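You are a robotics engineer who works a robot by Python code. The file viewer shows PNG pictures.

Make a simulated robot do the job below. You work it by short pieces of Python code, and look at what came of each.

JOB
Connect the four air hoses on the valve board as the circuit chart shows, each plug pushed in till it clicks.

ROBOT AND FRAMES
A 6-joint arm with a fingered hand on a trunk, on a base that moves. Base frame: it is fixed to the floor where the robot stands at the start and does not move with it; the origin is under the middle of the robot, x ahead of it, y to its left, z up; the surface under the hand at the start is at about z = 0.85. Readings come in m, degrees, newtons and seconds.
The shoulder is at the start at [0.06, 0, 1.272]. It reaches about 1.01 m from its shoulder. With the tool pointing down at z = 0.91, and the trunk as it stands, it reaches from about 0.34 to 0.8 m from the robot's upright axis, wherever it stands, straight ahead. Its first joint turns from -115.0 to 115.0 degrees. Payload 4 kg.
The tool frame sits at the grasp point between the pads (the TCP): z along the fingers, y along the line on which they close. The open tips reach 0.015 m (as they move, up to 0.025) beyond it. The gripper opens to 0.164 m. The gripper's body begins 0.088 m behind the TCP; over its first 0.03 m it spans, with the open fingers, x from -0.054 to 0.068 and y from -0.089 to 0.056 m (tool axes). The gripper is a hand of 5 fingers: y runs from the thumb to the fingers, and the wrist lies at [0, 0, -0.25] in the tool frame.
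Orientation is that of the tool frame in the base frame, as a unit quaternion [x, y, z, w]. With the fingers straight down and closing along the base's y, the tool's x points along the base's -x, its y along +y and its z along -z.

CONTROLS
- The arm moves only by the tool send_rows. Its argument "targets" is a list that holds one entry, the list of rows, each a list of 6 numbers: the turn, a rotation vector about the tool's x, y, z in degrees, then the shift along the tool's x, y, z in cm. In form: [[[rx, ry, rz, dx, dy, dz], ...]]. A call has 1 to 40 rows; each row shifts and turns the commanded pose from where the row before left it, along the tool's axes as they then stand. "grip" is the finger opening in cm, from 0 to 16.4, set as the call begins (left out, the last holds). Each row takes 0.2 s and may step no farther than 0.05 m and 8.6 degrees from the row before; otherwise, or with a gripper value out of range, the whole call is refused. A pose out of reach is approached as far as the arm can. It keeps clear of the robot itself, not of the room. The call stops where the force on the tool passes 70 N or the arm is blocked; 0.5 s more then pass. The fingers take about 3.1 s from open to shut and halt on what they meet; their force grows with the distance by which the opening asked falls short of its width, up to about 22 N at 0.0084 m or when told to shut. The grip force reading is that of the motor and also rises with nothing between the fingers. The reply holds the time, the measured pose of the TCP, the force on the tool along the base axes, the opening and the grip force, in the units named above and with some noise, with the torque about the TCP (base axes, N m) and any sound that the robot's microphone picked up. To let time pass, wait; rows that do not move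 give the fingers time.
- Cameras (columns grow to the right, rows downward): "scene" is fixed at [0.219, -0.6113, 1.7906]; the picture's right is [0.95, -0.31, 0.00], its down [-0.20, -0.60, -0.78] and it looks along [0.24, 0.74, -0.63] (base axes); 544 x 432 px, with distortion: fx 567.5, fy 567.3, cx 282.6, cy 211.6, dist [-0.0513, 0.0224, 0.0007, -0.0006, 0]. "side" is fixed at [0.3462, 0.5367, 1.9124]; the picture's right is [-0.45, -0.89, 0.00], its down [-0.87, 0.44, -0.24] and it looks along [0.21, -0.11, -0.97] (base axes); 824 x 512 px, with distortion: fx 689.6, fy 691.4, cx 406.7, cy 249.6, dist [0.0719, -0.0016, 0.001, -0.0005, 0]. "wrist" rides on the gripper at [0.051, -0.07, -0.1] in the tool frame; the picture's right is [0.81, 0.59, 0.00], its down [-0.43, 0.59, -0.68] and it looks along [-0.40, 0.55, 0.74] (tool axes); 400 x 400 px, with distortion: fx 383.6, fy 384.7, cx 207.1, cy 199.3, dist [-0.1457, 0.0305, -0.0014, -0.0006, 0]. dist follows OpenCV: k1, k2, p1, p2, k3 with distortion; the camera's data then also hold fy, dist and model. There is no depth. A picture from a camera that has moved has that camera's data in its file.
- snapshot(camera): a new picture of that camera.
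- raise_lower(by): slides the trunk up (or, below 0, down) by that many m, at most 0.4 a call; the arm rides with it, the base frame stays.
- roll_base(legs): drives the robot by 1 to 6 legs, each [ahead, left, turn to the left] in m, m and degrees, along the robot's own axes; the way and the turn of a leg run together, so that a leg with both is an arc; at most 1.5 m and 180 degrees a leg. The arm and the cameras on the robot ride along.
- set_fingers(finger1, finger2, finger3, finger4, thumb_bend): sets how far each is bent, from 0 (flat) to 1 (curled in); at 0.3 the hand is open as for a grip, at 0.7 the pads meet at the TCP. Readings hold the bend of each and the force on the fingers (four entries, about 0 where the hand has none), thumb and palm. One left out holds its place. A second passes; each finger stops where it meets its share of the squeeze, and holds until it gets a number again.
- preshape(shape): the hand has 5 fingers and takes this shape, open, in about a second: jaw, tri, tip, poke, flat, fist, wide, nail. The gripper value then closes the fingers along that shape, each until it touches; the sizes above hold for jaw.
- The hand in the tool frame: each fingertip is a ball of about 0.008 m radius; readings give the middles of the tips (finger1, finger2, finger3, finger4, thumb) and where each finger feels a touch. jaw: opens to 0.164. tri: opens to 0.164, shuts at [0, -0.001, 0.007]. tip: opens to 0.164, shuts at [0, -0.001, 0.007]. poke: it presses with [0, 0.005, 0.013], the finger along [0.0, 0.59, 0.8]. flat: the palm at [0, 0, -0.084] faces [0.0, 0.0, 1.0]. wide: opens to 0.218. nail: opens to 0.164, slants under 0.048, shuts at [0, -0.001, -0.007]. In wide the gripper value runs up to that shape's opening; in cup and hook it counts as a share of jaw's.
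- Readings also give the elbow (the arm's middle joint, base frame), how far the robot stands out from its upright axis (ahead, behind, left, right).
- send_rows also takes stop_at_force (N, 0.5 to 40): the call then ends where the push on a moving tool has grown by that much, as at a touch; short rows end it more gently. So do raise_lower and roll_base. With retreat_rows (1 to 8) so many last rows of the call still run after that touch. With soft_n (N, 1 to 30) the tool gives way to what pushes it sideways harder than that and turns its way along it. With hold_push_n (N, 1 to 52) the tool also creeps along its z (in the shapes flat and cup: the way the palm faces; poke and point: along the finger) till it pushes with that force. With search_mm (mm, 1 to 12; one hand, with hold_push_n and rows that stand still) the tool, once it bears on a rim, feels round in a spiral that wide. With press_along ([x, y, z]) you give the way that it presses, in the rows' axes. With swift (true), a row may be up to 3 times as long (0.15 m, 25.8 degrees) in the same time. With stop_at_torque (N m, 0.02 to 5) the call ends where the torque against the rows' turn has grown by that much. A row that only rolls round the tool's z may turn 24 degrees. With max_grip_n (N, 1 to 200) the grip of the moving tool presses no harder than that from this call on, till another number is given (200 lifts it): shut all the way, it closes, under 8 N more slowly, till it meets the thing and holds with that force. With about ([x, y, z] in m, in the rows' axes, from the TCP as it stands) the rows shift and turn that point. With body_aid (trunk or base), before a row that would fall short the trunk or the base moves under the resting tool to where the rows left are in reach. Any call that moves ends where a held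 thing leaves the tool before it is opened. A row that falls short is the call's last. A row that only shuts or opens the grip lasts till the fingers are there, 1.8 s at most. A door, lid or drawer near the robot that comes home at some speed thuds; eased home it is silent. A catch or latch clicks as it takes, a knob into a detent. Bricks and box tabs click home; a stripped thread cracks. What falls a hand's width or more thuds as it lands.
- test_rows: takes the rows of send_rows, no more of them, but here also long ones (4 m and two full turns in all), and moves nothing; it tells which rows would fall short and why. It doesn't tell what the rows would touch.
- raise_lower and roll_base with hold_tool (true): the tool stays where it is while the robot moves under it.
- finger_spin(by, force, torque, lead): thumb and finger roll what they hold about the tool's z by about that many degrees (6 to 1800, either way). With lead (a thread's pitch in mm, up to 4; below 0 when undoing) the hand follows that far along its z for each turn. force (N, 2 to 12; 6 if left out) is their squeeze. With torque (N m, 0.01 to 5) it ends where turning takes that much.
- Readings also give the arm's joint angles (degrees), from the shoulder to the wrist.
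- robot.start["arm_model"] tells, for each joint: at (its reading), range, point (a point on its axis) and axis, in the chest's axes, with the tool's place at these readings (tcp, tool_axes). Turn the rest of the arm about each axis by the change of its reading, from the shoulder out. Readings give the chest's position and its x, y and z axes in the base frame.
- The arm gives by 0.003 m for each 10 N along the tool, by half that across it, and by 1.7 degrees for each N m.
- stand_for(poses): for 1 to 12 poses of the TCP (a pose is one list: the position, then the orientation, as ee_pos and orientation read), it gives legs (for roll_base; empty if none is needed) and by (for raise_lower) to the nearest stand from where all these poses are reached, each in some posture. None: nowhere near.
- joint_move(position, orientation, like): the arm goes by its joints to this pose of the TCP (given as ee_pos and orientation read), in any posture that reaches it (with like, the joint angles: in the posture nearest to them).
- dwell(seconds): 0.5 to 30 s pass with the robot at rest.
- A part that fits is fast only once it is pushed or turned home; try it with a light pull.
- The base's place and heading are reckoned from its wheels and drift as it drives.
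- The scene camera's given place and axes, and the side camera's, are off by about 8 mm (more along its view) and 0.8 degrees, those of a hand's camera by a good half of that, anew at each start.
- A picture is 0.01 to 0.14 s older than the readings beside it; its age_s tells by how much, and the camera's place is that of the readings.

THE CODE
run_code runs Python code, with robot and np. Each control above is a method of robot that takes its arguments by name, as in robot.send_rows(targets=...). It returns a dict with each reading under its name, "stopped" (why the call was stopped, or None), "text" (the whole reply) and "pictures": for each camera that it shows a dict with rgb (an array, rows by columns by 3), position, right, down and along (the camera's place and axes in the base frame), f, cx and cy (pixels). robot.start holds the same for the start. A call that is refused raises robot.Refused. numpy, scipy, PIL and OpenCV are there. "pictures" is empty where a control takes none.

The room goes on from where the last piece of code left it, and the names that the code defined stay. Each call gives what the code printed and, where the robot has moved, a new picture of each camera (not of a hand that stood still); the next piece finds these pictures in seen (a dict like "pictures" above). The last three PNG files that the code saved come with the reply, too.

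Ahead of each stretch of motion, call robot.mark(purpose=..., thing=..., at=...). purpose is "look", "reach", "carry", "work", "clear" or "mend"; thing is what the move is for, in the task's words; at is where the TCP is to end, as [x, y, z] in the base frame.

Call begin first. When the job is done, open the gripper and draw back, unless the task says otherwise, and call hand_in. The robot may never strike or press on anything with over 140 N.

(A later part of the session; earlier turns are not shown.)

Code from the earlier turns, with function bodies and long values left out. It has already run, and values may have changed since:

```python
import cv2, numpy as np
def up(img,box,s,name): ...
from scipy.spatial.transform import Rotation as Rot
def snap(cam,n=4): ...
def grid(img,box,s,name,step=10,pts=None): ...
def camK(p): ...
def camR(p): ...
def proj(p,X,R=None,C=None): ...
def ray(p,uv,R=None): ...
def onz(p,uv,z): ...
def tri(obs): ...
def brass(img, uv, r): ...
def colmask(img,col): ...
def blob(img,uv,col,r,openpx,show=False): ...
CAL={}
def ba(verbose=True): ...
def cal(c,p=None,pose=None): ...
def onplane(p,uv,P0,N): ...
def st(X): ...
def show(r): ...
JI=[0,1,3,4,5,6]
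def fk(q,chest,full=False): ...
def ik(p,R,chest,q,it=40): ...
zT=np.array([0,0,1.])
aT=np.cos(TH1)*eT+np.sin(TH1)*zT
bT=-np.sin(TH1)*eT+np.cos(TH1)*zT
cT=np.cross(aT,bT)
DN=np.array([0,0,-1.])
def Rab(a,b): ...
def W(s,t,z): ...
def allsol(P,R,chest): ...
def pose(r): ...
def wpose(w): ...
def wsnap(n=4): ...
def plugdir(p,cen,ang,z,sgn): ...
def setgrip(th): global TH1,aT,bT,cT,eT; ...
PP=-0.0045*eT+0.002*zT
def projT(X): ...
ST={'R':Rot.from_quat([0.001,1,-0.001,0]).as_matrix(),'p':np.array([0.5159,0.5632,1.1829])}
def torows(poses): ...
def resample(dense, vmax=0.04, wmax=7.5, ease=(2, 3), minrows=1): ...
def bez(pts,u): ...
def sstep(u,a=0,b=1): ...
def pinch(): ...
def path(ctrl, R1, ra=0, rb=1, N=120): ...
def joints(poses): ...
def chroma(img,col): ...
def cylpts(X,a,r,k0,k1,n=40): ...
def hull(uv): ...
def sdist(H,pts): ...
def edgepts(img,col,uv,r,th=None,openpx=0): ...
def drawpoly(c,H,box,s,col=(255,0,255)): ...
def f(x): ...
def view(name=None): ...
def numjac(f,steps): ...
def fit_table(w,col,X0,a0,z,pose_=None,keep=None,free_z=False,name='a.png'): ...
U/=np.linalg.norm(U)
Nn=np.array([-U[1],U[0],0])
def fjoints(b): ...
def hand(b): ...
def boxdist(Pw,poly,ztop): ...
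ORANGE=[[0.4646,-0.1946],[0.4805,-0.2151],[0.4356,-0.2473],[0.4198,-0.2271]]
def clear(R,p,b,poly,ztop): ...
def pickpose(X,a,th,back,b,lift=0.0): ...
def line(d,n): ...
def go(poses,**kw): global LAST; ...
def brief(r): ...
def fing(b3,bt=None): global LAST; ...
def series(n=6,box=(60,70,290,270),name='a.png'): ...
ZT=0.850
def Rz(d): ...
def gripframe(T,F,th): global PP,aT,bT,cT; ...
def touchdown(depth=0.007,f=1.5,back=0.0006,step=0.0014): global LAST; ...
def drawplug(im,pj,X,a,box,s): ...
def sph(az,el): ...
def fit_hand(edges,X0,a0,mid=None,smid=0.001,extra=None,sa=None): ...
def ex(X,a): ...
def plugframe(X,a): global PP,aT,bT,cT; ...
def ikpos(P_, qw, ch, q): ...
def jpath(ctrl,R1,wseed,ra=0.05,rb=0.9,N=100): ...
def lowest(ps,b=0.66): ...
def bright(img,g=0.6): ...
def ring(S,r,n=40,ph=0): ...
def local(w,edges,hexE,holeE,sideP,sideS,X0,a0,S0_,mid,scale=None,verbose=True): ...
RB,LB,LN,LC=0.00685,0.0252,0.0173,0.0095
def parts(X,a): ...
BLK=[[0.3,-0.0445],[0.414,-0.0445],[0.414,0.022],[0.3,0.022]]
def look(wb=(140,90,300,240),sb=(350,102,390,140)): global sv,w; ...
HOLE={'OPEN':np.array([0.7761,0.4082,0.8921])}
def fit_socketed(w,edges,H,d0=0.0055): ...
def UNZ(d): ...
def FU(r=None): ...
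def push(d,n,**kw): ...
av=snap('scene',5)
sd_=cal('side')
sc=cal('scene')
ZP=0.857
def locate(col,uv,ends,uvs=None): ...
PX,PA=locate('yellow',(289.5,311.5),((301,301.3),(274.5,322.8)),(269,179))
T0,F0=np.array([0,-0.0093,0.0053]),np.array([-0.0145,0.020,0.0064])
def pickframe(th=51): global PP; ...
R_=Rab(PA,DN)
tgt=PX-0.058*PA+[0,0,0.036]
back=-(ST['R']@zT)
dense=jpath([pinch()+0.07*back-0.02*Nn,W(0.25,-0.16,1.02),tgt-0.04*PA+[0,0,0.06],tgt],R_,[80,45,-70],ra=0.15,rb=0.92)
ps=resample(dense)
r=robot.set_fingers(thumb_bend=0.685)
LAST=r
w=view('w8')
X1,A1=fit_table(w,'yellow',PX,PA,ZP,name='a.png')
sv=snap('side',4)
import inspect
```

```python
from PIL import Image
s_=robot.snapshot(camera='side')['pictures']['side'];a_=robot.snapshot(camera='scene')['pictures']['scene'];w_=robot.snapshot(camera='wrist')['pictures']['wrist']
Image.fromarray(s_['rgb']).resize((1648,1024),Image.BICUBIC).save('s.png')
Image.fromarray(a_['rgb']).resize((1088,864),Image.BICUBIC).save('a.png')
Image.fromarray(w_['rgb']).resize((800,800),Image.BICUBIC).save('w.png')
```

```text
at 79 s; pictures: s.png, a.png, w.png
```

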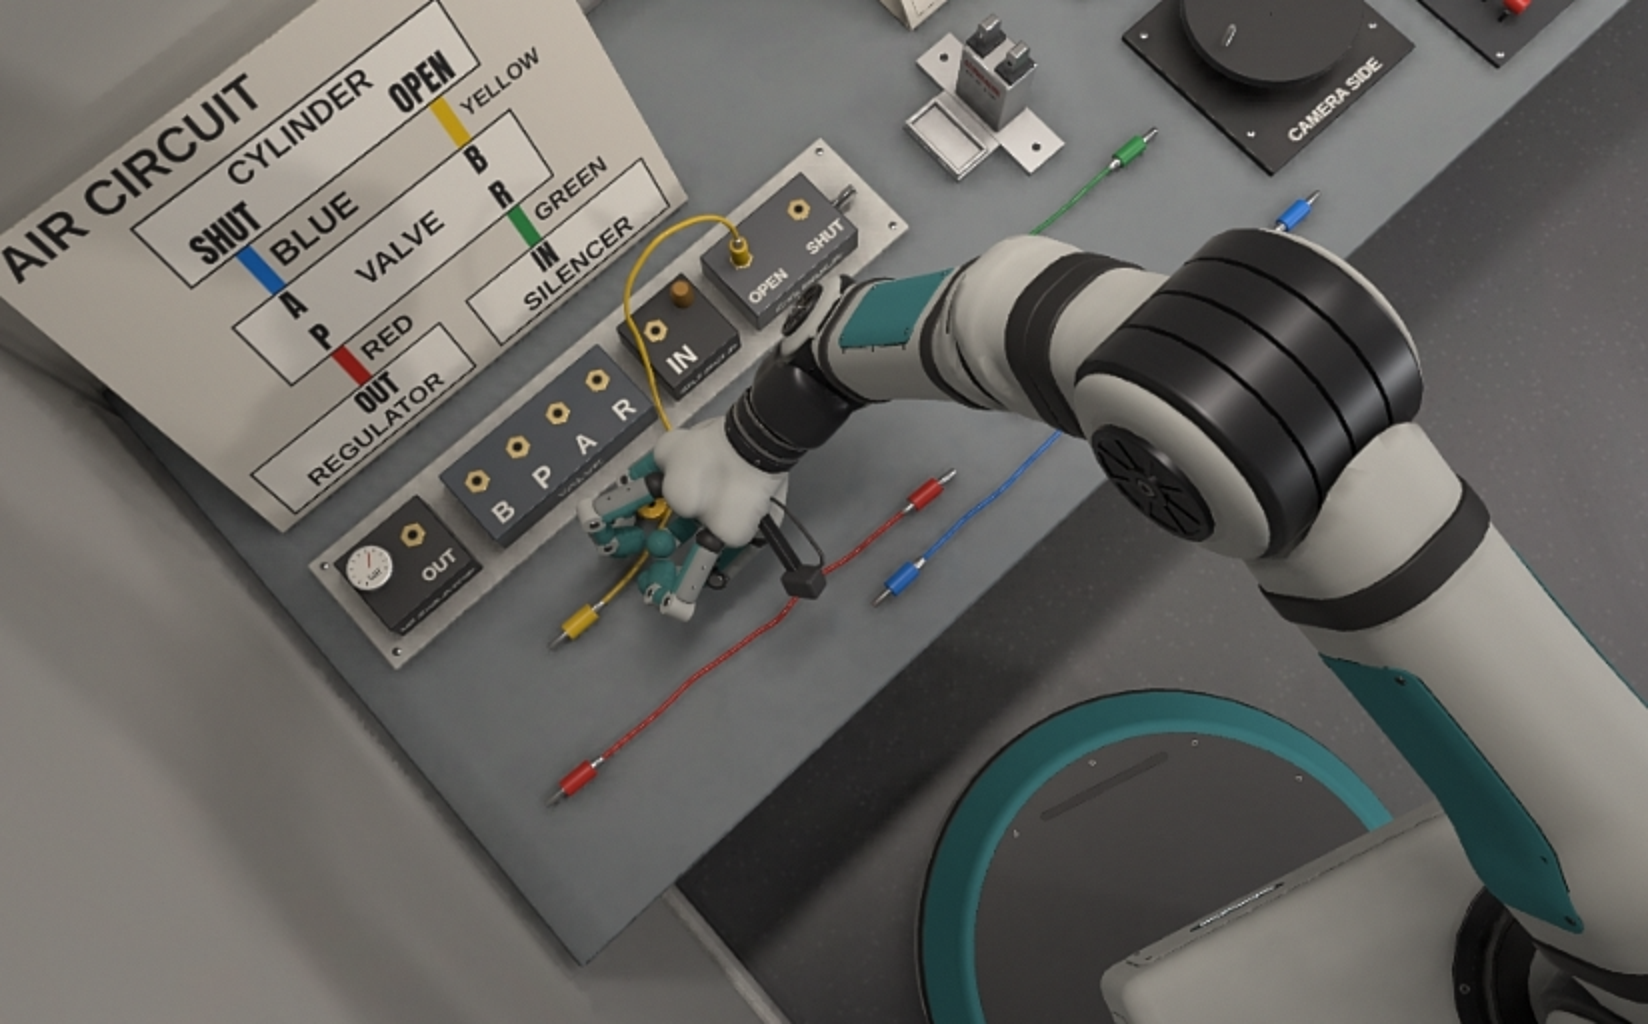

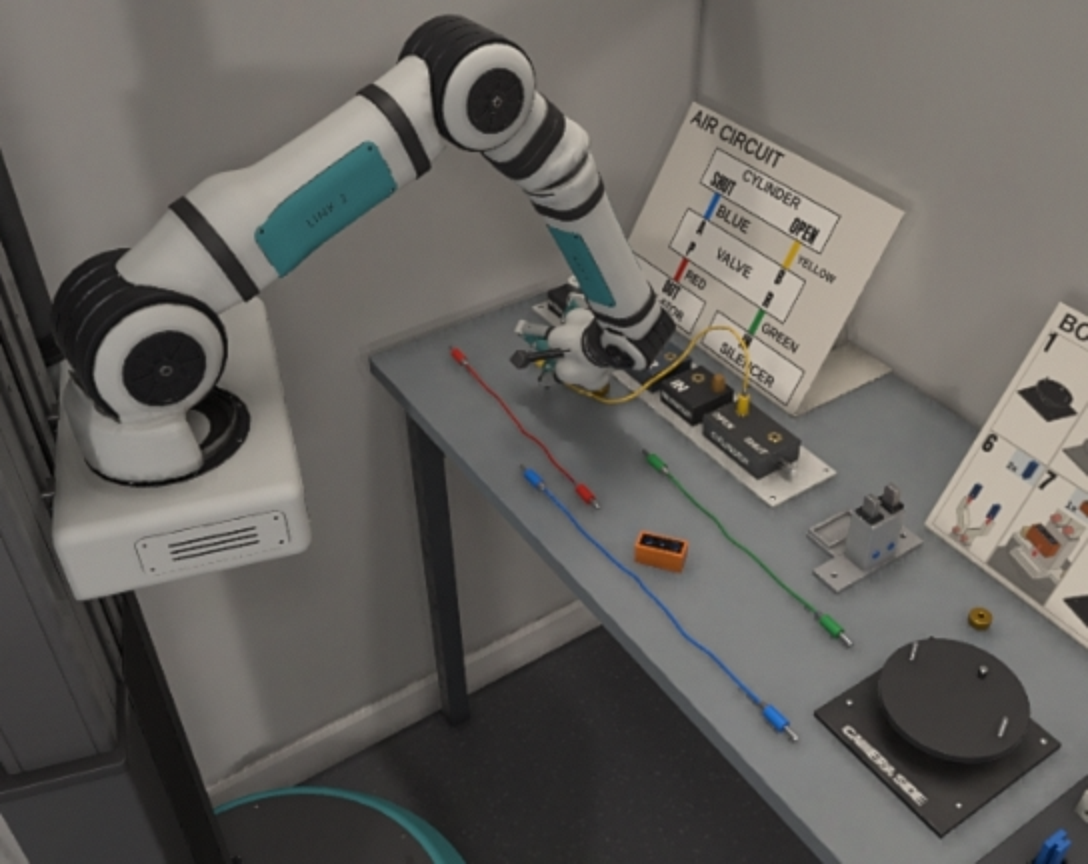

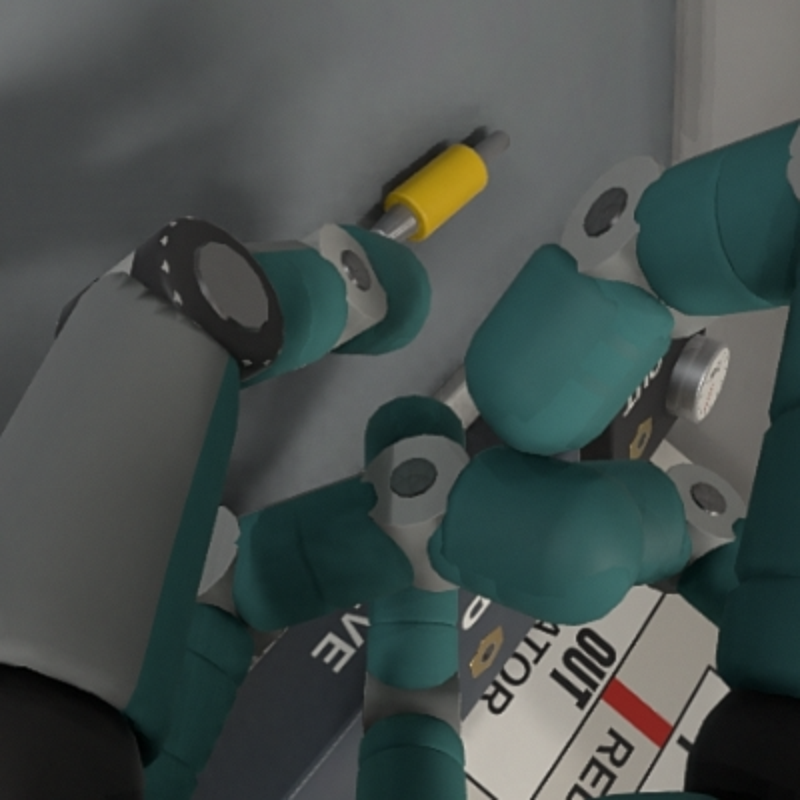

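```python
brief(LAST)
print(BLK, ORANGE)
Xp=0.65*X1+0.35*PX;Xp[2]=ZP
print(Xp,st(Xp),st(X1),st(PX))
R1=Rab(A1,DN)
print('turn',np.degrees(Rot.from_matrix(R1@ST['R'].T).as_rotvec()).round(2))
tg=Xp-0.0035*A1;tg[2]=0.859
ps=resample(path([tg-0.012*A1+[0,0,0.03],tg+[0,0,0.012],tg],R1,0,0.6),vmax=0.02,ease=(1,3))
print(len(ps),lowest(ps))
R,p=ps[-1]
for n,Q in hand(0.66).items():
    Wd=p+Q@R.T;print(n,[ (np.round(st(q),3).tolist(),round(q[2]-ZT,3)) for q in Wd[[0,9,19,29]]])
print(joints(ps)[-1].round())
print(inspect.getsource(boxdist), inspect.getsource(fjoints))
```

```text
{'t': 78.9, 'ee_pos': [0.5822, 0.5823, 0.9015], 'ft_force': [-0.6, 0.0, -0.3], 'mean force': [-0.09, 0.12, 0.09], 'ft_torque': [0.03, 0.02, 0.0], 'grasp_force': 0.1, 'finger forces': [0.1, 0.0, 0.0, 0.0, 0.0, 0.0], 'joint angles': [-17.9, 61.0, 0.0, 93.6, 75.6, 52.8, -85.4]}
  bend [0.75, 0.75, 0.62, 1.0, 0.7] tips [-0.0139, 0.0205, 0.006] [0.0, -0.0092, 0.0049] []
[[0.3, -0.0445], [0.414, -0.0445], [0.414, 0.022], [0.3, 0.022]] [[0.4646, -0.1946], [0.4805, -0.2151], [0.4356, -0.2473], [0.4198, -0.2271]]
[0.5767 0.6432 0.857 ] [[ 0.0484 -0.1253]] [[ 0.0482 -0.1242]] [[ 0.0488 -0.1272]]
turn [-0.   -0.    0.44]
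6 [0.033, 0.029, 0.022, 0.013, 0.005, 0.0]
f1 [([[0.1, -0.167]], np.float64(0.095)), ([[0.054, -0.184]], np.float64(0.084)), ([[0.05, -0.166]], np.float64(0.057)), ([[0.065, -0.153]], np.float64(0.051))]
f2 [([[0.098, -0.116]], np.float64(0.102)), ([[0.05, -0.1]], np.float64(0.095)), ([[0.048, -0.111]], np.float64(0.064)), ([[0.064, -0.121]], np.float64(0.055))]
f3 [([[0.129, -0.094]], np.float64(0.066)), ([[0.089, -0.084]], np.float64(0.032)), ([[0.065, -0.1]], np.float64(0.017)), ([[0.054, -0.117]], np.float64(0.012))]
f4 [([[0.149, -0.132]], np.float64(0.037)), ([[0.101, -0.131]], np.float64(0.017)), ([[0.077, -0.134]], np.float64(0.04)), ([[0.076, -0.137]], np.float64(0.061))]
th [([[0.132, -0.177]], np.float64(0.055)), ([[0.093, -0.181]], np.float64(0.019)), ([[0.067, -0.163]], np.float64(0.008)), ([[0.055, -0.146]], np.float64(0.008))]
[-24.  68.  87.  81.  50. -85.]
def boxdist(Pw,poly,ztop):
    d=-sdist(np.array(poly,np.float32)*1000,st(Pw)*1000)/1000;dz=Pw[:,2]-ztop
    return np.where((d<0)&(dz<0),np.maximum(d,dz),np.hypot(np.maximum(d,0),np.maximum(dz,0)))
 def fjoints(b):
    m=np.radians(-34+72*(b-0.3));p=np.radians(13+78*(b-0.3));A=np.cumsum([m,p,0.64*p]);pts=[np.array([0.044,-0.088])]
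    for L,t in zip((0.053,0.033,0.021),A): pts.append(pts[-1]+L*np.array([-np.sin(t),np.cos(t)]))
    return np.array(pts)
at 79 s; pictures: none, as the robot has not moved
```

```python
robot.mark(purpose='reach',thing='second plug of the yellow hose',at=ps[-1][1].tolist())
r=go(ps)
w=view();sv=snap('side',4)
grid(bright(w['rgb']),(120,70,300,240),5,'a.png',10)
uv=proj(cal('side'),Xp)[0];grid(bright(sv['rgb'],0.7),(int(uv[0])-30,int(uv[1])-30,int(uv[0])+40,int(uv[1])+25),14,'b.png',5)
```

```text
{'t': 80.4, 'ee_pos': [0.571, 0.6359, 0.8665], 'ft_force': [0.5, -0.2, -0.8], 'ft_torque': [-0.02, 0.01, 0.0], 'grasp_force': 0.1, 'finger forces': [0.1, 0.0, 0.0, 0.0, 0.1, 0.0], 'joint angles': [-23.5, 66.8, 0.0, 88.2, 80.8, 50.7, -85.6]}
  bend [0.75, 0.75, 0.62, 1.0, 0.69] tips [-0.0139, 0.0205, 0.006] [-0.0004, -0.0089, 0.0043] []
read-cmd mm [-0.6 -0.6  0.8] deg [ 0.09  0.17 -0.11]
at 81 s; pictures: scene, wrist, side, a.png, b.png
```

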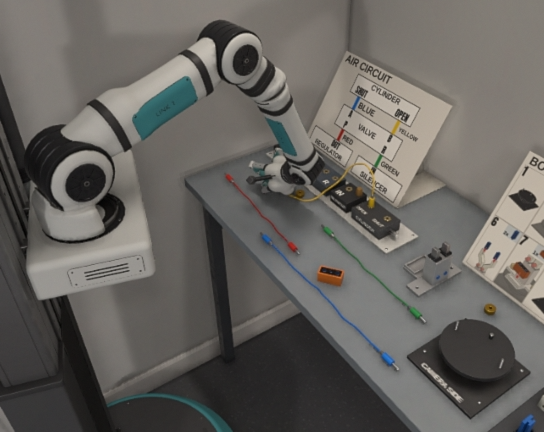

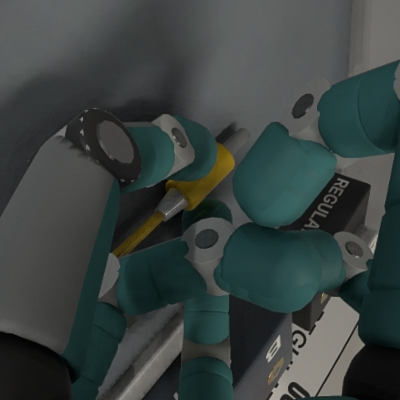

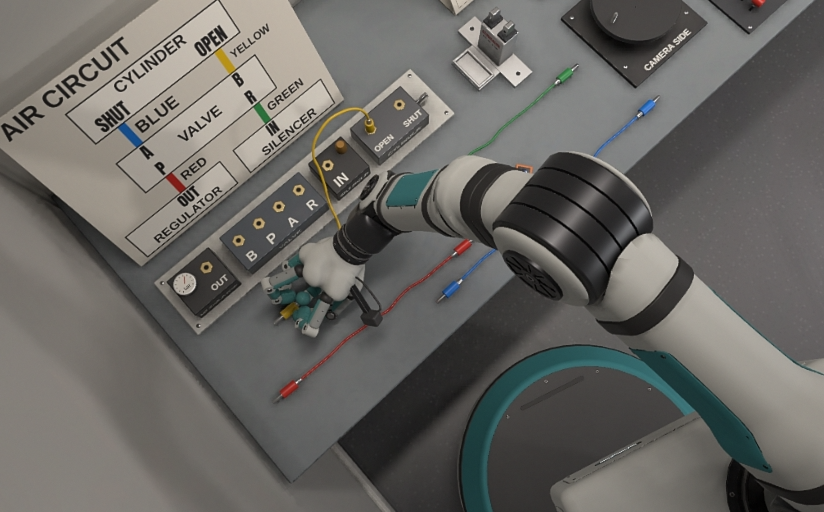

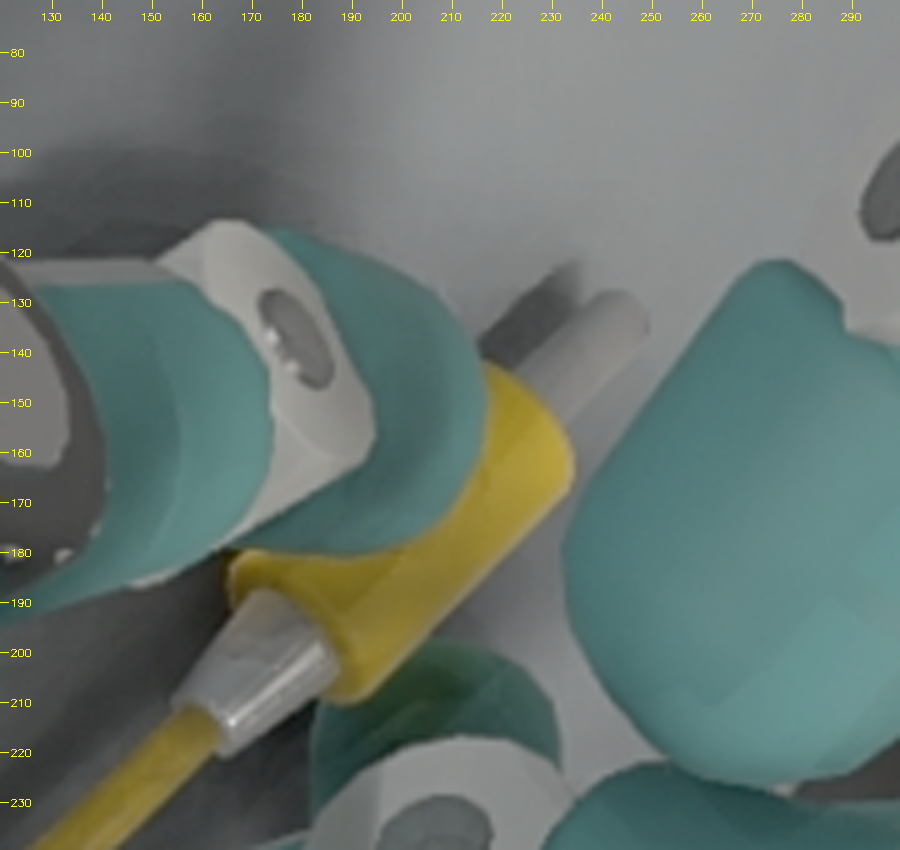

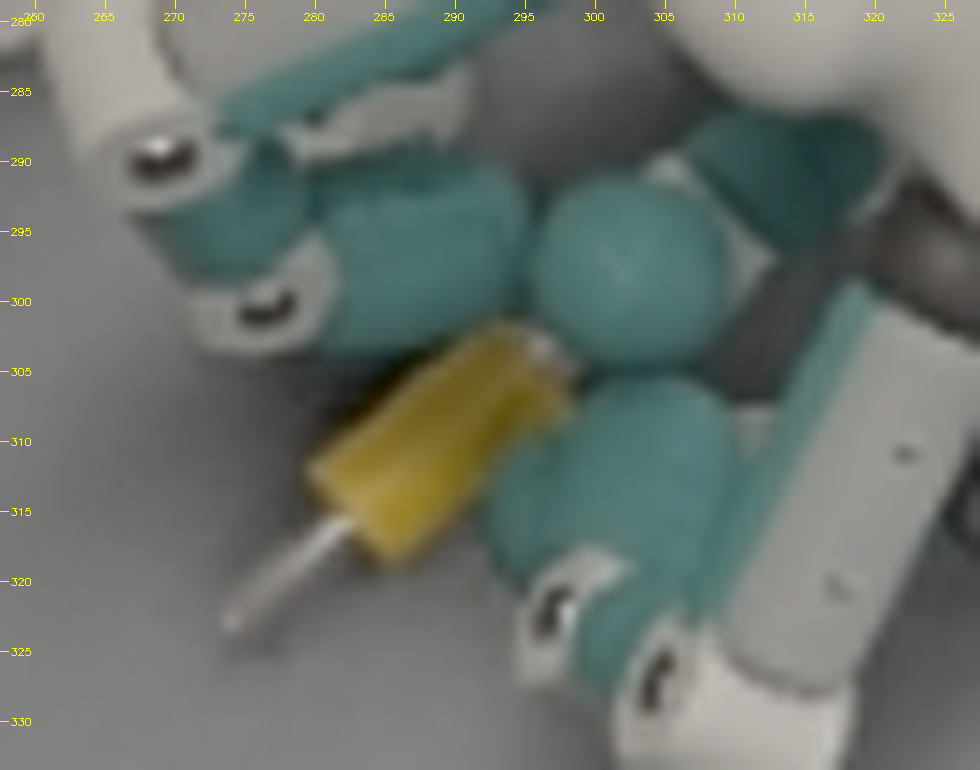

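```python
robot.mark(purpose='reach',thing='second plug of the yellow hose',at=ST['p'].tolist())
r=robot.set_fingers(finger3=0.8);LAST=r;brief(r)
HX,HA=PP+0.0035*aT,aT.copy()
w=view();im=grid(bright(w['rgb']),(130,100,290,240),6,None,10);drawplug(im,projT,HX,HA,(130,100,290,240),6);Image.fromarray(im).save('a.png')
brief(robot.snapshot(camera='wrist'))
```

```text
{'t': 81.8, 'ee_pos': [0.5712, 0.6358, 0.8668], 'ft_force': [-0.1, -0.2, -0.4], 'mean force': [-0.05, 0.35, -0.01], 'ft_torque': [0.0, -0.03, 0.01], 'grasp_force': 8.2, 'finger forces': [0.0, 0.1, 8.8, 0.0, 8.5, 0.0], 'joint angles': [-23.5, 66.7, 0.0, 88.3, 80.8, 50.7, -85.6]}
  bend [0.75, 0.75, 0.69, 1.0, 0.68] tips [-0.0078, 0.0116, 0.003] [-0.0001, -0.0102, 0.0043] [('touch', [None, None, [-0.0073, 0.0075, 0.0043], None, [-0.0024, -0.0053, 0.0046]])]
{}
Traceback (most recent call last):
  File "code71", line 6, in <module>
    brief(robot.snapshot(camera='wrist'))
    ~~~~~^^^^^^^^^^^^^^^^^^^^^^^^^^^^^^^^
  File "code29", line 19, in brief
    print('  bend',r['bend'],'tips',r['fingertips'][2],r['fingertips'][4],[(k,r[k]) for k in r if k not in robot.start and k not in('mean force',"joints allow a turn about the tool's z of") and not k.startswith('stopped')])
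                   ~^^^^^^^^
KeyError: 'bend'
at 82 s; pictures: scene, wrist, side, a.png
```

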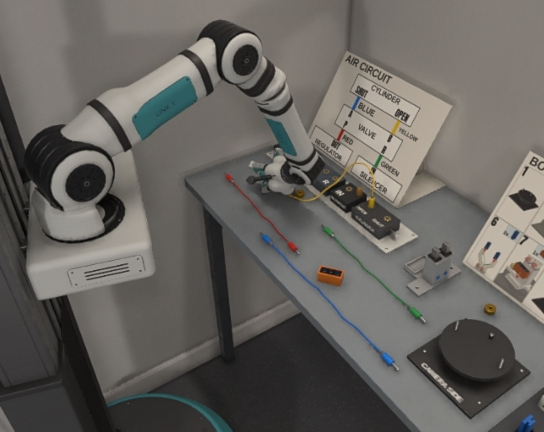

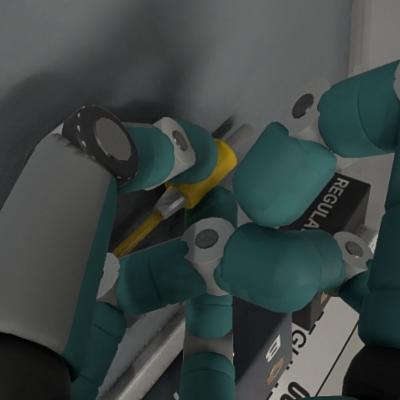

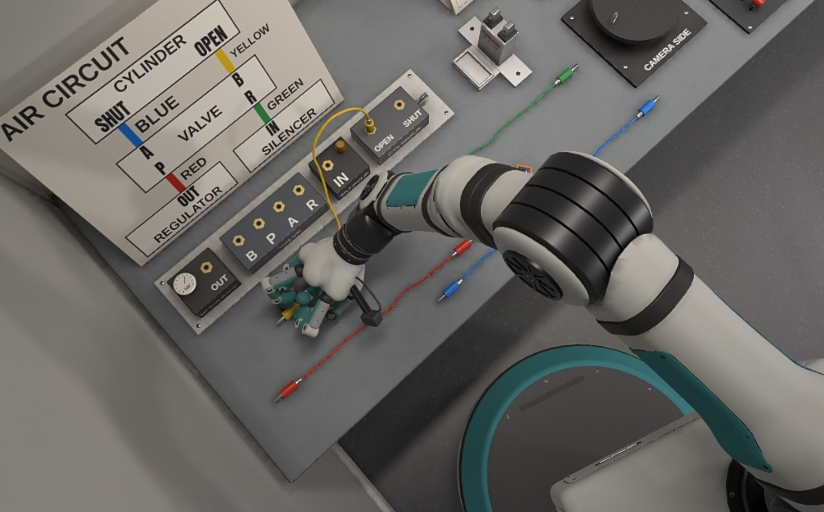

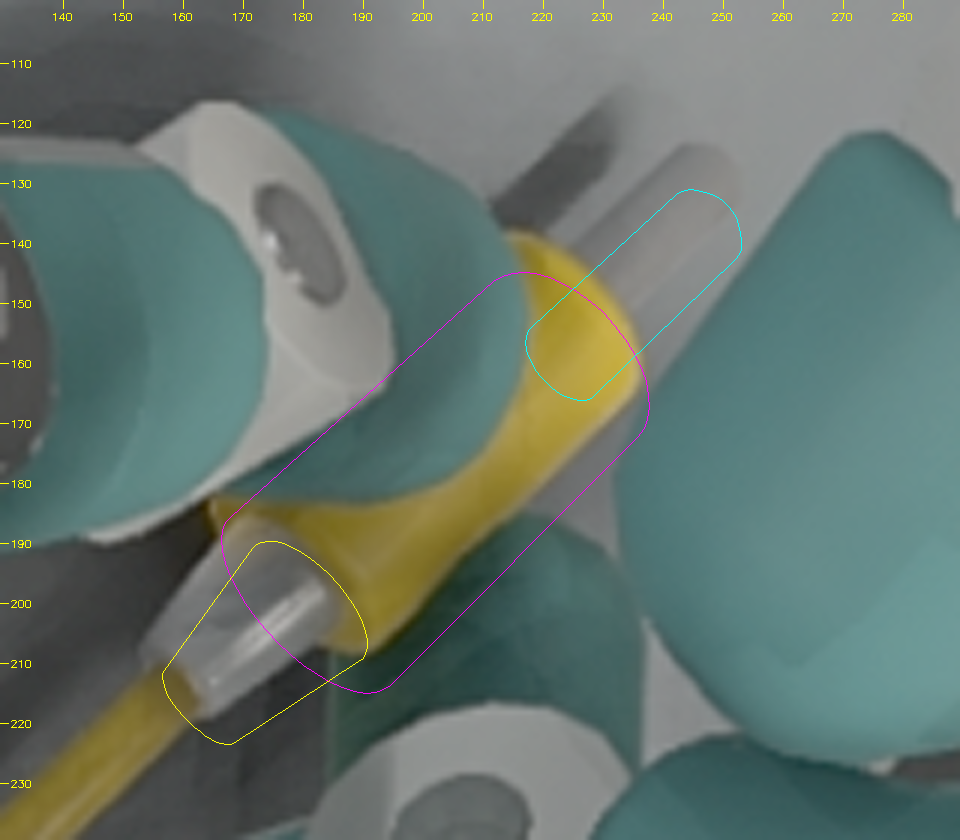

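```python
def bodyedges(w,col,X,a,tol=3.0):
    uv=projT(X)[0];E=edgepts(w['rgb'],col,uv,55)
    return E[(sdist(hull(E),E)<0.7)]
edges={'body':np.array([[217,138],[224,140.5],[230,145.5],[234.5,152],[236.3,159],[235,165],[228,172.5],[220,180.5],[210,190.5],[200,201],[193,207],[188,208],[164.5,185]]),
       'nose':np.array([[225,139],[234,131],[243,124],[248,124],[252,128]]),
       'collar':np.array([[165,190],[159,198],[153,208],[165,219],[174,213.5],[183,208]])}
mid=(np.array(LAST['fingertips'][2])+np.array(LAST['fingertips'][4]))/2
HX,HA=fit_hand(edges,HX,HA,mid);print(mid,(mid-HX)@HA,aT,np.degrees([np.arctan2(aT[1],aT[0]),np.arcsin(aT[2])]))
im=grid(bright(w['rgb']),(130,100,290,240),6,None,10);drawplug(im,projT,HX,HA,(130,100,290,240),6);Image.fromarray(im).save('a.png')
plugframe(HX,HA)
HOLE['B']=CAL['X']['B']+(HOLE['OPEN']-CAL['X']['OPEN']);print(HOLE)
R1=Rab(DN,Nn);tg=HOLE['B']+[0,0,0.014+LN+LB/2]
p0=pinch()
dense=jpath([p0+[0,0,0.09],W(0.07,-0.07,1.01),W(0.066,0.075,1.02),tg+0.02*Nn+[0,0,0.03],tg],R1,[67,-20,-150],0.1,0.8)
ps=resample(dense,vmax=0.035,wmax=7.5)
print(len(ps));J=joints(ps)
for (R,p),q,lo in zip(ps,J,lowest(ps)):
    P_=p+R@PP;tip=P_+R@aT*(LB/2+LN);print(st(P_).round(3),P_[2].round(3),'tip',st(tip).round(3),tip[2].round(3),lo,q.round())
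```

```text
hand fit [-0.0027  0.0012  0.0071] az/el [22.2 50.6] sd [0.3 0.4 0.6] [0.8 0.5] res 0.7
[-0.0039  0.0007  0.0037] -0.003545113072353062 [0.5756 0.2557 0.7767] [23.9519 50.96  ]
{'OPEN': array([0.7761, 0.4082, 0.8921]), 'B': array([0.7001, 0.6655, 0.892 ])}
q0 [-24.  67.  87.  81.  50. -85.] q1 [ -42.   56.   88.   88.  -16. -180.]
22
[[ 0.049 -0.129]] 0.871 tip [[ 0.02  -0.129]] 0.871 0.011 [-24.  66.  89.  81.  50. -85.]
[[ 0.05  -0.126]] 0.893 tip [[ 0.02  -0.125]] 0.893 0.033 [-23.  63.  91.  81.  50. -85.]
[[ 0.052 -0.117]] 0.918 tip [[ 0.022 -0.117]] 0.917 0.056 [-24.  59.  93.  81.  48. -89.]
[[ 0.054 -0.107]] 0.934 tip [[ 0.024 -0.108]] 0.932 0.07 [-25.  55.  95.  81.  44. -94.]
[[ 0.056 -0.097]] 0.947 tip [[ 0.026 -0.099]] 0.942 0.08 [-25.  53.  96.  82.  41. -99.]
[[ 0.057 -0.087]] 0.957 tip [[ 0.028 -0.089]] 0.95 0.089 [ -26.   51.   97.   82.   37. -104.]
[[ 0.059 -0.077]] 0.965 tip [[ 0.03 -0.08]] 0.956 0.096 [ -27.   50.   97.   82.   33. -109.]
[[ 0.06  -0.066]] 0.972 tip [[ 0.032 -0.07 ]] 0.961 0.103 [ -28.   48.   98.   83.   30. -115.]
[[ 0.061 -0.056]] 0.978 tip [[ 0.034 -0.059]] 0.964 0.109 [ -29.   48.   97.   83.   26. -120.]
[[ 0.062 -0.046]] 0.982 tip [[ 0.037 -0.049]] 0.966 0.114 [ -30.   47.   97.   84.   22. -126.]
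[[ 0.062 -0.036]] 0.986 tip [[ 0.039 -0.039]] 0.968 0.119 [ -31.   47.   97.   84.   18. -131.]
[[ 0.063 -0.026]] 0.989 tip [[ 0.042 -0.029]] 0.968 0.124 [ -32.   47.   96.   84.   14. -137.]
[[ 0.064 -0.016]] 0.99 tip [[ 0.044 -0.019]] 0.968 0.127 [ -33.   47.   95.   85.   10. -143.]
[[ 0.064 -0.008]] 0.991 tip [[ 0.047 -0.01 ]] 0.966 0.128 [ -35.   47.   94.   85.    6. -148.]
[[0.064 0.   ]] 0.991 tip [[ 0.05  -0.001]] 0.964 0.127 [ -36.   48.   93.   85.    2. -153.]
[[0.064 0.008]] 0.989 tip [[0.053 0.007]] 0.961 0.124 [ -37.   49.   92.   86.   -2. -159.]
[[0.064 0.014]] 0.986 tip [[0.056 0.014]] 0.957 0.122 [ -38.   50.   91.   87.   -6. -166.]
[[0.064 0.018]] 0.981 tip [[0.058 0.018]] 0.952 0.118 [ -40.   52.   89.   87.  -11. -172.]
[[0.063 0.019]] 0.973 tip [[0.061 0.02 ]] 0.944 0.112 [ -41.   53.   88.   88.  -15. -177.]
[[0.062 0.014]] 0.957 tip [[0.062 0.014]] 0.927 0.096 [ -42.   55.   87.   88.  -16. -180.]
[[0.062 0.004]] 0.943 tip [[0.062 0.005]] 0.913 0.083 [ -42.   56.   88.   88.  -16. -180.]
[[ 0.062 -0.   ]] 0.936 tip [[ 0.062 -0.   ]] 0.906 0.076 [ -42.   56.   88.   88.  -16. -179.]
at 82 s; pictures: a.png
```

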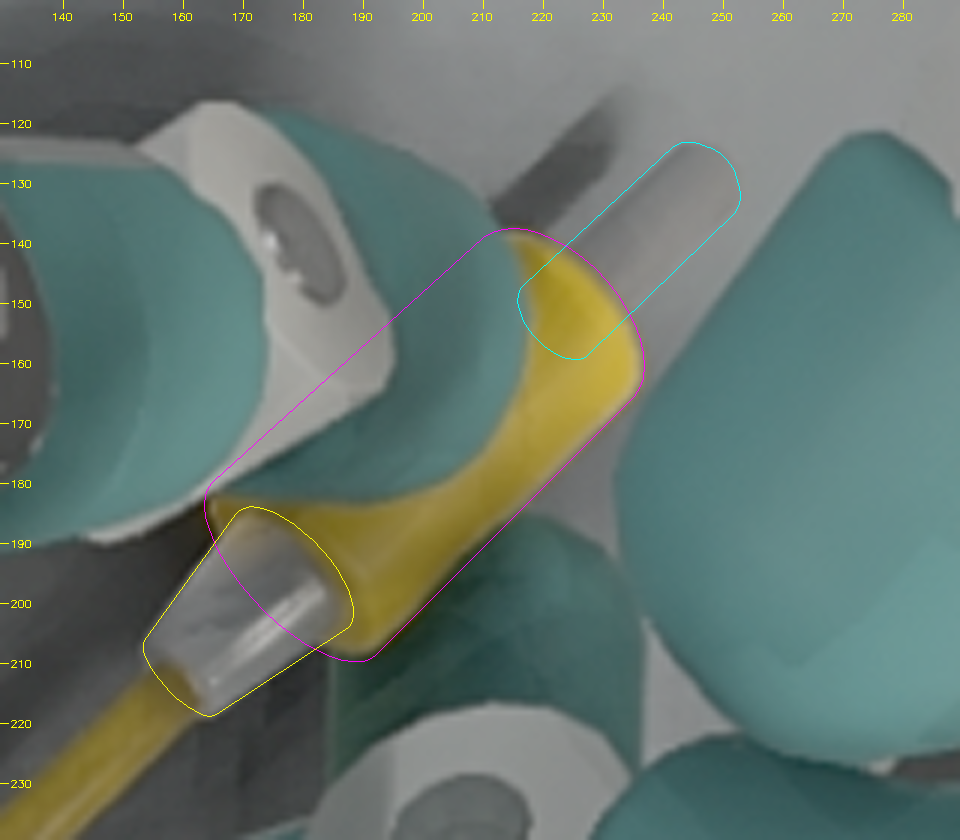

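```python
print([j['range'] for j in robot.start['arm_model']['joints']] if 'joints' in robot.start['arm_model'] else robot.start['arm_model'])
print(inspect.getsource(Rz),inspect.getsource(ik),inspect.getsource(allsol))
ch=np.array(LAST['chest position']);print(ch)
for nm in ['B','OUT','P','A']:
  Hh=CAL['X'][nm]+(HOLE['OPEN']-CAL['X']['OPEN']);tg=Hh+[0,0,0.014+LN+LB/2]
  print(nm)
  for psi in (-30,-15,0,10,20,30,45,60):
    R1=Rab(DN,Rot.from_euler('z',psi,degrees=True).as_matrix()@Nn);out=[]
    for seed in ([67,-20,-150],[80,30,-120],[-90,20,0],[0,-30,-100]):
        q,e=ik(tg-R1@PP,R1,ch,np.r_[-30,58,90,seed])
        if e<1e-3 and not any(np.abs(q-o).max()<2 for o in out): out.append(q)
    print(psi,[o.round().tolist() for o in out])
```

```text
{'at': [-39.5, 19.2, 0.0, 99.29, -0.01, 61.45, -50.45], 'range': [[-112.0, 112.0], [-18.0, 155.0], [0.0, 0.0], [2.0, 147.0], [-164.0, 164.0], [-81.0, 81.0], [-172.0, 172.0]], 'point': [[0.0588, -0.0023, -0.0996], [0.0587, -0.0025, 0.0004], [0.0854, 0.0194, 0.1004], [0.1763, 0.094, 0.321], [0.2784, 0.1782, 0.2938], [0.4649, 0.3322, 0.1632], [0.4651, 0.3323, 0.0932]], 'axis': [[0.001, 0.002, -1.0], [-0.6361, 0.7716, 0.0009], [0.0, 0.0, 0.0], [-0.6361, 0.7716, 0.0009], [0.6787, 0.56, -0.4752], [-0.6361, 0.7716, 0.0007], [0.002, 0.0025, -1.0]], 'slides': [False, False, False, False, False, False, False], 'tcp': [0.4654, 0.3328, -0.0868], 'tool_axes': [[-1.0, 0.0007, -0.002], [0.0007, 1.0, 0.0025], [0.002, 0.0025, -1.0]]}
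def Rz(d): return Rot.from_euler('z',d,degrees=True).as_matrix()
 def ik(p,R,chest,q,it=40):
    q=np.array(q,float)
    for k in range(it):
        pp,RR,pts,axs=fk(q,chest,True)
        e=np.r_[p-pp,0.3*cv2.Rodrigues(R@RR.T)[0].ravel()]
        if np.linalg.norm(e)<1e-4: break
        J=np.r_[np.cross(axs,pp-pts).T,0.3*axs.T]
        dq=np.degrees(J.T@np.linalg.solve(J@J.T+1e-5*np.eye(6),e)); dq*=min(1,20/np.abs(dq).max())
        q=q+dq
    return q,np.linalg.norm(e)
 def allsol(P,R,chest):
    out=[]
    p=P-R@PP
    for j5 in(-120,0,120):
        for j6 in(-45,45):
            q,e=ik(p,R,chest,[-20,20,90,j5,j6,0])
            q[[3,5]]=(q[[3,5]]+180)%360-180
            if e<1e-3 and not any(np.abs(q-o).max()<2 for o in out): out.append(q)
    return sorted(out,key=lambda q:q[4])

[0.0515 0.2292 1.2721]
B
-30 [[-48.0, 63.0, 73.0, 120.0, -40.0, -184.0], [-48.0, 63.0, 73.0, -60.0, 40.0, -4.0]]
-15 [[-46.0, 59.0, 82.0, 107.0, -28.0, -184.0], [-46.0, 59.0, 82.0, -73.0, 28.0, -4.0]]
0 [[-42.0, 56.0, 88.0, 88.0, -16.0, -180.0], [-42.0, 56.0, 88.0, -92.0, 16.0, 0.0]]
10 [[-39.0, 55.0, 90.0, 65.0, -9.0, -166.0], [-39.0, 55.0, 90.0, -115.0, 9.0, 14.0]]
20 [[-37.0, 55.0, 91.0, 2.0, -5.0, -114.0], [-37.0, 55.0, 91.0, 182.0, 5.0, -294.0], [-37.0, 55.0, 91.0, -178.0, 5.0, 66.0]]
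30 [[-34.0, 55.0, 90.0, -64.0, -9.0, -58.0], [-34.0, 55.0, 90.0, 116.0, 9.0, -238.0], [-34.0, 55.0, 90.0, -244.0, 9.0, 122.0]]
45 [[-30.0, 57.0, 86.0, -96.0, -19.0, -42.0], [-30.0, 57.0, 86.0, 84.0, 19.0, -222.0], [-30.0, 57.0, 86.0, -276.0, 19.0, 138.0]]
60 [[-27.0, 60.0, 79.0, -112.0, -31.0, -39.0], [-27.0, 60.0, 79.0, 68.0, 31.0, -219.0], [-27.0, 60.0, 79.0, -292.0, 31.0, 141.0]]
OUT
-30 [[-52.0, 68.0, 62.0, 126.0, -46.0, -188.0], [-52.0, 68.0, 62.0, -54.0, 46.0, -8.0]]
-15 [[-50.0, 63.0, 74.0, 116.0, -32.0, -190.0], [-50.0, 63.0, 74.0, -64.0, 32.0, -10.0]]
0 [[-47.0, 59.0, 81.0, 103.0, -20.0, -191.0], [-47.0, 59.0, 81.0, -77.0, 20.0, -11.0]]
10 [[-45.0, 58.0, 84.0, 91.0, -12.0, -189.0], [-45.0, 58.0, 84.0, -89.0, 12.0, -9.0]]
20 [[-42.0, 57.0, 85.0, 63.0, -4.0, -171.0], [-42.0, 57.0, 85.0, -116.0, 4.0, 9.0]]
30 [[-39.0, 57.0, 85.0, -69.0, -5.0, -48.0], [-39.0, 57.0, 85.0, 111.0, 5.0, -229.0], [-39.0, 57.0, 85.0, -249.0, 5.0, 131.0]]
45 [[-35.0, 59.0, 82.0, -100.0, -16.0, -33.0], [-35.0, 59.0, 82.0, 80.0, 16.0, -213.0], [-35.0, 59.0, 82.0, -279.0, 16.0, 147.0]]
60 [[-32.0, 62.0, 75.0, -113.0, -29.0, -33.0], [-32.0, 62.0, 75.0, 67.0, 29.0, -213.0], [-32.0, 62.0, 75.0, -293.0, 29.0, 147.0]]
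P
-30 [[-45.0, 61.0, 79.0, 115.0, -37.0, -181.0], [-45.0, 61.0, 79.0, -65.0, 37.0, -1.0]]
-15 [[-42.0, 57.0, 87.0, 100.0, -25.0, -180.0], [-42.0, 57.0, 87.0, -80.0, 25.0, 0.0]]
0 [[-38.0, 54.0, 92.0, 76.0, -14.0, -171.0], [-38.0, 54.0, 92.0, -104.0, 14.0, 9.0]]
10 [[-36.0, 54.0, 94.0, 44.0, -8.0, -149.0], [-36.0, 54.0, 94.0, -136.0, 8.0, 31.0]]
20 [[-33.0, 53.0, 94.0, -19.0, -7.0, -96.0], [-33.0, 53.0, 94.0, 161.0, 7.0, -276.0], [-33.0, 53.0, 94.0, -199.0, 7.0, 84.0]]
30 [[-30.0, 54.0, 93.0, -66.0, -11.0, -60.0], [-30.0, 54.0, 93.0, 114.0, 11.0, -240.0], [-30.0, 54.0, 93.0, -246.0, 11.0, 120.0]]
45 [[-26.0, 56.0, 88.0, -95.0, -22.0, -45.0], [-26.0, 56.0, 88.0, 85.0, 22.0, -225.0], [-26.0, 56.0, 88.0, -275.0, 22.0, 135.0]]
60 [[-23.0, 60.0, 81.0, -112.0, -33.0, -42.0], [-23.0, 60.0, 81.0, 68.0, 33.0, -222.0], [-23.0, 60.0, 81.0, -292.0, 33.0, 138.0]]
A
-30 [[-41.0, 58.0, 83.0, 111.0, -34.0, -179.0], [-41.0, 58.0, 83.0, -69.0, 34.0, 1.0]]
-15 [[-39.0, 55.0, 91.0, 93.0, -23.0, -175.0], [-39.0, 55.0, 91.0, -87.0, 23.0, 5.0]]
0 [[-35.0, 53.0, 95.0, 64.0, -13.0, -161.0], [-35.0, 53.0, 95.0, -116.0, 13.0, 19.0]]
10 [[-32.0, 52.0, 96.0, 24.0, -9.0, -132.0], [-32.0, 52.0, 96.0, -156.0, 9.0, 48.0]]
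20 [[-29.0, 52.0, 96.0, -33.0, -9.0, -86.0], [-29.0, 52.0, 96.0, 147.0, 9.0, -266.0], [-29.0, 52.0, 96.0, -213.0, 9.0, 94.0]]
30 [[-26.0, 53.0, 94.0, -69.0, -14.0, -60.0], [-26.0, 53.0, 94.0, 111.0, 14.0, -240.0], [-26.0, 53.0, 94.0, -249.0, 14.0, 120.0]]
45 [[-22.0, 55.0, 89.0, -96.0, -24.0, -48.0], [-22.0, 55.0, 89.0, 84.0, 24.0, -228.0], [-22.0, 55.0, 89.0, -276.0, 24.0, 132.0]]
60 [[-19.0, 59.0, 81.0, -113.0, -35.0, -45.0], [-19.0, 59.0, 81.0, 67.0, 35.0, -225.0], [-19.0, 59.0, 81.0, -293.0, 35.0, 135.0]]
at 82 s; pictures: none, as the robot has not moved
```

```python
def jpath2(ctrl,R1,wseed,ra=0.05,rb=0.9,N=100,dip=0,quiet=False):
    ch=np.array(LAST['chest position']);q0,e=ik(ST['p'],ST['R'],ch,np.array(LAST['joint angles'])[JI])
    q1,e=ik(ctrl[-1]-R1@PP,R1,ch,np.r_[-20,58,95,wseed]);assert e<1e-3
    out=[];q=q0
    for u in np.linspace(0,1,N):
        k=np.clip((u-ra)/(rb-ra),0,1);k=0.5*k+0.5*sstep(k);P_=bez([pinch()]+ctrl,u)
        wq=q0[3:]*(1-k)+q1[3:]*k
        if np.any(dip): wq=wq+np.array(dip)*4*k*(1-k)
        q=ikpos(P_,wq,ch,q);p,R=fk(q,ch);out.append((R,p))
    d0=Rot.from_matrix(ST['R']@out[0][0].T).as_rotvec();d1=Rot.from_matrix(R1@out[-1][0].T).as_rotvec();res=[]
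    for u,(R,p) in zip(np.linspace(0,1,N),out):
        R2=Rot.from_rotvec(d0*(1-u)+d1*u).as_matrix()@R;res.append((R2,p+R@PP-R2@PP))
    L=sum(Rot.from_matrix(a[0].T@b[0]).magnitude() for a,b in zip(res[:-1],res[1:]))
    if not quiet: print('q0',q0.round(),'q1',q1.round(),'turn',np.degrees(L).round(),'direct',np.degrees(Rot.from_matrix(ST['R'].T@R1).magnitude()).round())
    return res
def show(ps,every=1):
    J=joints(ps)
    for i,((R,p),q,lo) in enumerate(zip(ps,J,lowest(ps))):
        if i%every and i!=len(ps)-1: continue
        P_=p+R@PP;a=R@aT;z=R[:,2]
        print(i,st(P_)[0].round(3),P_[2].round(3),'a',np.round([a@U,a@Nn,a[2]],2),'z',np.round([z@U,z@Nn,z[2]],2),lo,q.round())
R1=Rab(DN,Nn);tg=HOLE['B']+[0,0,0.014+LN+LB/2];p0=pinch()
ctrl=[p0+[0,0,0.09],W(0.07,-0.07,1.01),W(0.066,0.075,1.02),tg+0.02*Nn+[0,0,0.03],tg]
for dip in (0,[0,-10,0],[0,-18,0],[20,-18,-25],[30,-18,-40]):
    dense=jpath2(ctrl,R1,[-92,16,0],0.1,0.85,dip=dip)
ps=resample(dense,vmax=0.035,wmax=7.5);show(ps)
```

```text
q0 [-24.  67.  87.  81.  50. -85.] q1 [-42.  56.  88. -92.  16.   0.] turn 126.0 direct 118.0
q0 [-24.  67.  87.  81.  50. -85.] q1 [-42.  56.  88. -92.  16.   0.] turn 124.0 direct 118.0
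q0 [-24.  67.  87.  81.  50. -85.] q1 [-42.  56.  88. -92.  16.   0.] turn 125.0 direct 118.0
q0 [-24.  67.  87.  81.  50. -85.] q1 [-42.  56.  88. -92.  16.   0.] turn 123.0 direct 118.0
q0 [-24.  67.  87.  81.  50. -85.] q1 [-42.  56.  88. -92.  16.   0.] turn 123.0 direct 118.0
0 [ 0.049 -0.129] 0.871 a [-1.    0.01  0.01] z [-0.78  0.06 -0.63] 0.011 [-24.  66.  89.  81.  50. -85.]
1 [ 0.05  -0.126] 0.893 a [-1.    0.01  0.01] z [-0.78  0.08 -0.63] 0.033 [-23.  63.  91.  81.  50. -85.]
2 [ 0.052 -0.118] 0.915 a [-1.   -0.02 -0.05] z [-0.75  0.1  -0.66] 0.054 [-24.  59.  93.  79.  48. -87.]
3 [ 0.054 -0.111] 0.929 a [-0.99 -0.06 -0.12] z [-0.7   0.12 -0.7 ] 0.066 [-25.  56.  94.  76.  44. -89.]
4 [ 0.055 -0.103] 0.941 a [-0.97 -0.1  -0.21] z [-0.65  0.15 -0.74] 0.077 [-26.  53.  94.  73.  40. -91.]
5 [ 0.056 -0.094] 0.95 a [-0.95 -0.13 -0.29] z [-0.6   0.17 -0.78] 0.086 [-27.  51.  95.  70.  36. -93.]
6 [ 0.058 -0.085] 0.958 a [-0.91 -0.16 -0.38] z [-0.55  0.2  -0.81] 0.094 [-29.  50.  94.  66.  33. -94.]
7 [ 0.059 -0.076] 0.966 a [-0.87 -0.18 -0.46] z [-0.49  0.24 -0.84] 0.102 [-30.  49.  94.  61.  29. -94.]
8 [ 0.06  -0.066] 0.972 a [-0.82 -0.2  -0.54] z [-0.44  0.27 -0.86] 0.109 [-31.  48.  94.  55.  26. -93.]
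9 [ 0.061 -0.056] 0.978 a [-0.75 -0.2  -0.62] z [-0.39  0.31 -0.87] 0.115 [-32.  47.  93.  49.  23. -92.]
10 [ 0.062 -0.045] 0.983 a [-0.69 -0.2  -0.7 ] z [-0.33  0.35 -0.88] 0.12 [-33.  47.  92.  41.  20. -89.]
11 [ 0.062 -0.034] 0.986 a [-0.61 -0.19 -0.77] z [-0.29  0.39 -0.88] 0.125 [-34.  47.  91.  31.  17. -86.]
12 [ 0.063 -0.023] 0.989 a [-0.53 -0.18 -0.83] z [-0.24  0.43 -0.87] 0.129 [-35.  47.  90.  20.  15. -80.]
13 [ 0.064 -0.011] 0.991 a [-0.45 -0.16 -0.88] z [-0.2   0.47 -0.86] 0.132 [-36.  48.  89.   7.  13. -73.]
14 [ 0.064 -0.   ] 0.991 a [-0.36 -0.13 -0.92] z [-0.16  0.51 -0.85] 0.133 [-37.  49.  88. -10.  11. -62.]
15 [0.064 0.01 ] 0.988 a [-0.27 -0.1  -0.96] z [-0.12  0.54 -0.83] 0.13 [-38.  50.  87. -29.  11. -49.]
16 [0.064 0.017] 0.982 a [-0.17 -0.06 -0.98] z [-0.07  0.58 -0.81] 0.124 [-39.  52.  86. -51.  12. -33.]
17 [0.063 0.019] 0.972 a [-0.07 -0.01 -1.  ] z [-0.02  0.63 -0.78] 0.113 [-41.  53.  86. -76.  14. -13.]
18 [0.062 0.014] 0.957 a [-0.01  0.03 -1.  ] z [-0.01  0.66 -0.75] 0.096 [-42.  55.  87. -92.  16.   0.]
19 [0.062 0.004] 0.943 a [-0.    0.01 -1.  ] z [-0.    0.64 -0.77] 0.083 [-42.  56.  88. -92.  16.   0.]
20 [ 0.062 -0.   ] 0.936 a [ 0.  0. -1.] z [-0.    0.64 -0.77] 0.076 [-42.  56.  88. -92.  16.   0.]
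at 82 s; pictures: none, as the robot has not moved
```

```python
dense=jpath2(ctrl,R1,[-92,16,0],0.1,0.85)
ps=resample(dense,vmax=0.035,wmax=7.0);ps+=[ps[-1]]
robot.mark(purpose='carry',thing='second plug of the yellow hose, to valve port B',at=ps[-1][1].tolist())
r=go(ps)
SP={'OUT':(206,267),'B':(238.2,240.2),'P':(258.5,223.1),'A':(278.4,206.2),'R':(298.3,189.7),'IN':(327.3,165),'OPEN':(370,128.7),'SHUT':(398.9,104.3)}
def sbox(n): u,v=SP[n];return (int(u)-20,int(v)-24,int(u)+20,int(v)+14)
look((150,80,310,230),sbox('B'))
```

```text
q0 [-24.  67.  87.  81.  50. -85.] q1 [-42.  56.  88. -92.  16.   0.] turn 126.0 direct 118.0
{'t': 86.9, 'ee_pos': [0.6928, 0.6605, 0.9404], 'ft_force': [0.4, 0.3, -0.1], 'ft_torque': [-0.04, 0.02, -0.01], 'grasp_force': 7.5, 'finger forces': [0.0, 0.1, 7.6, 0.0, 7.2, 0.0], 'joint angles': [-42.0, 55.1, 0.0, 89.3, -93.2, 15.8, 1.7]}
  bend [0.75, 0.75, 0.68, 1.0, 0.79] tips [-0.0084, 0.014, 0.0045] [0.0005, -0.0047, 0.0015] [('touch', [None, None, [-0.0087, 0.0076, 0.0093], None, [-0.0042, -0.0038, 0.0099]])]
read-cmd mm [-2.1 -1.3  0.3] deg [ 0.07  0.24 -0.32]
at 87 s; pictures: scene, wrist, side, a.png, b.png
```

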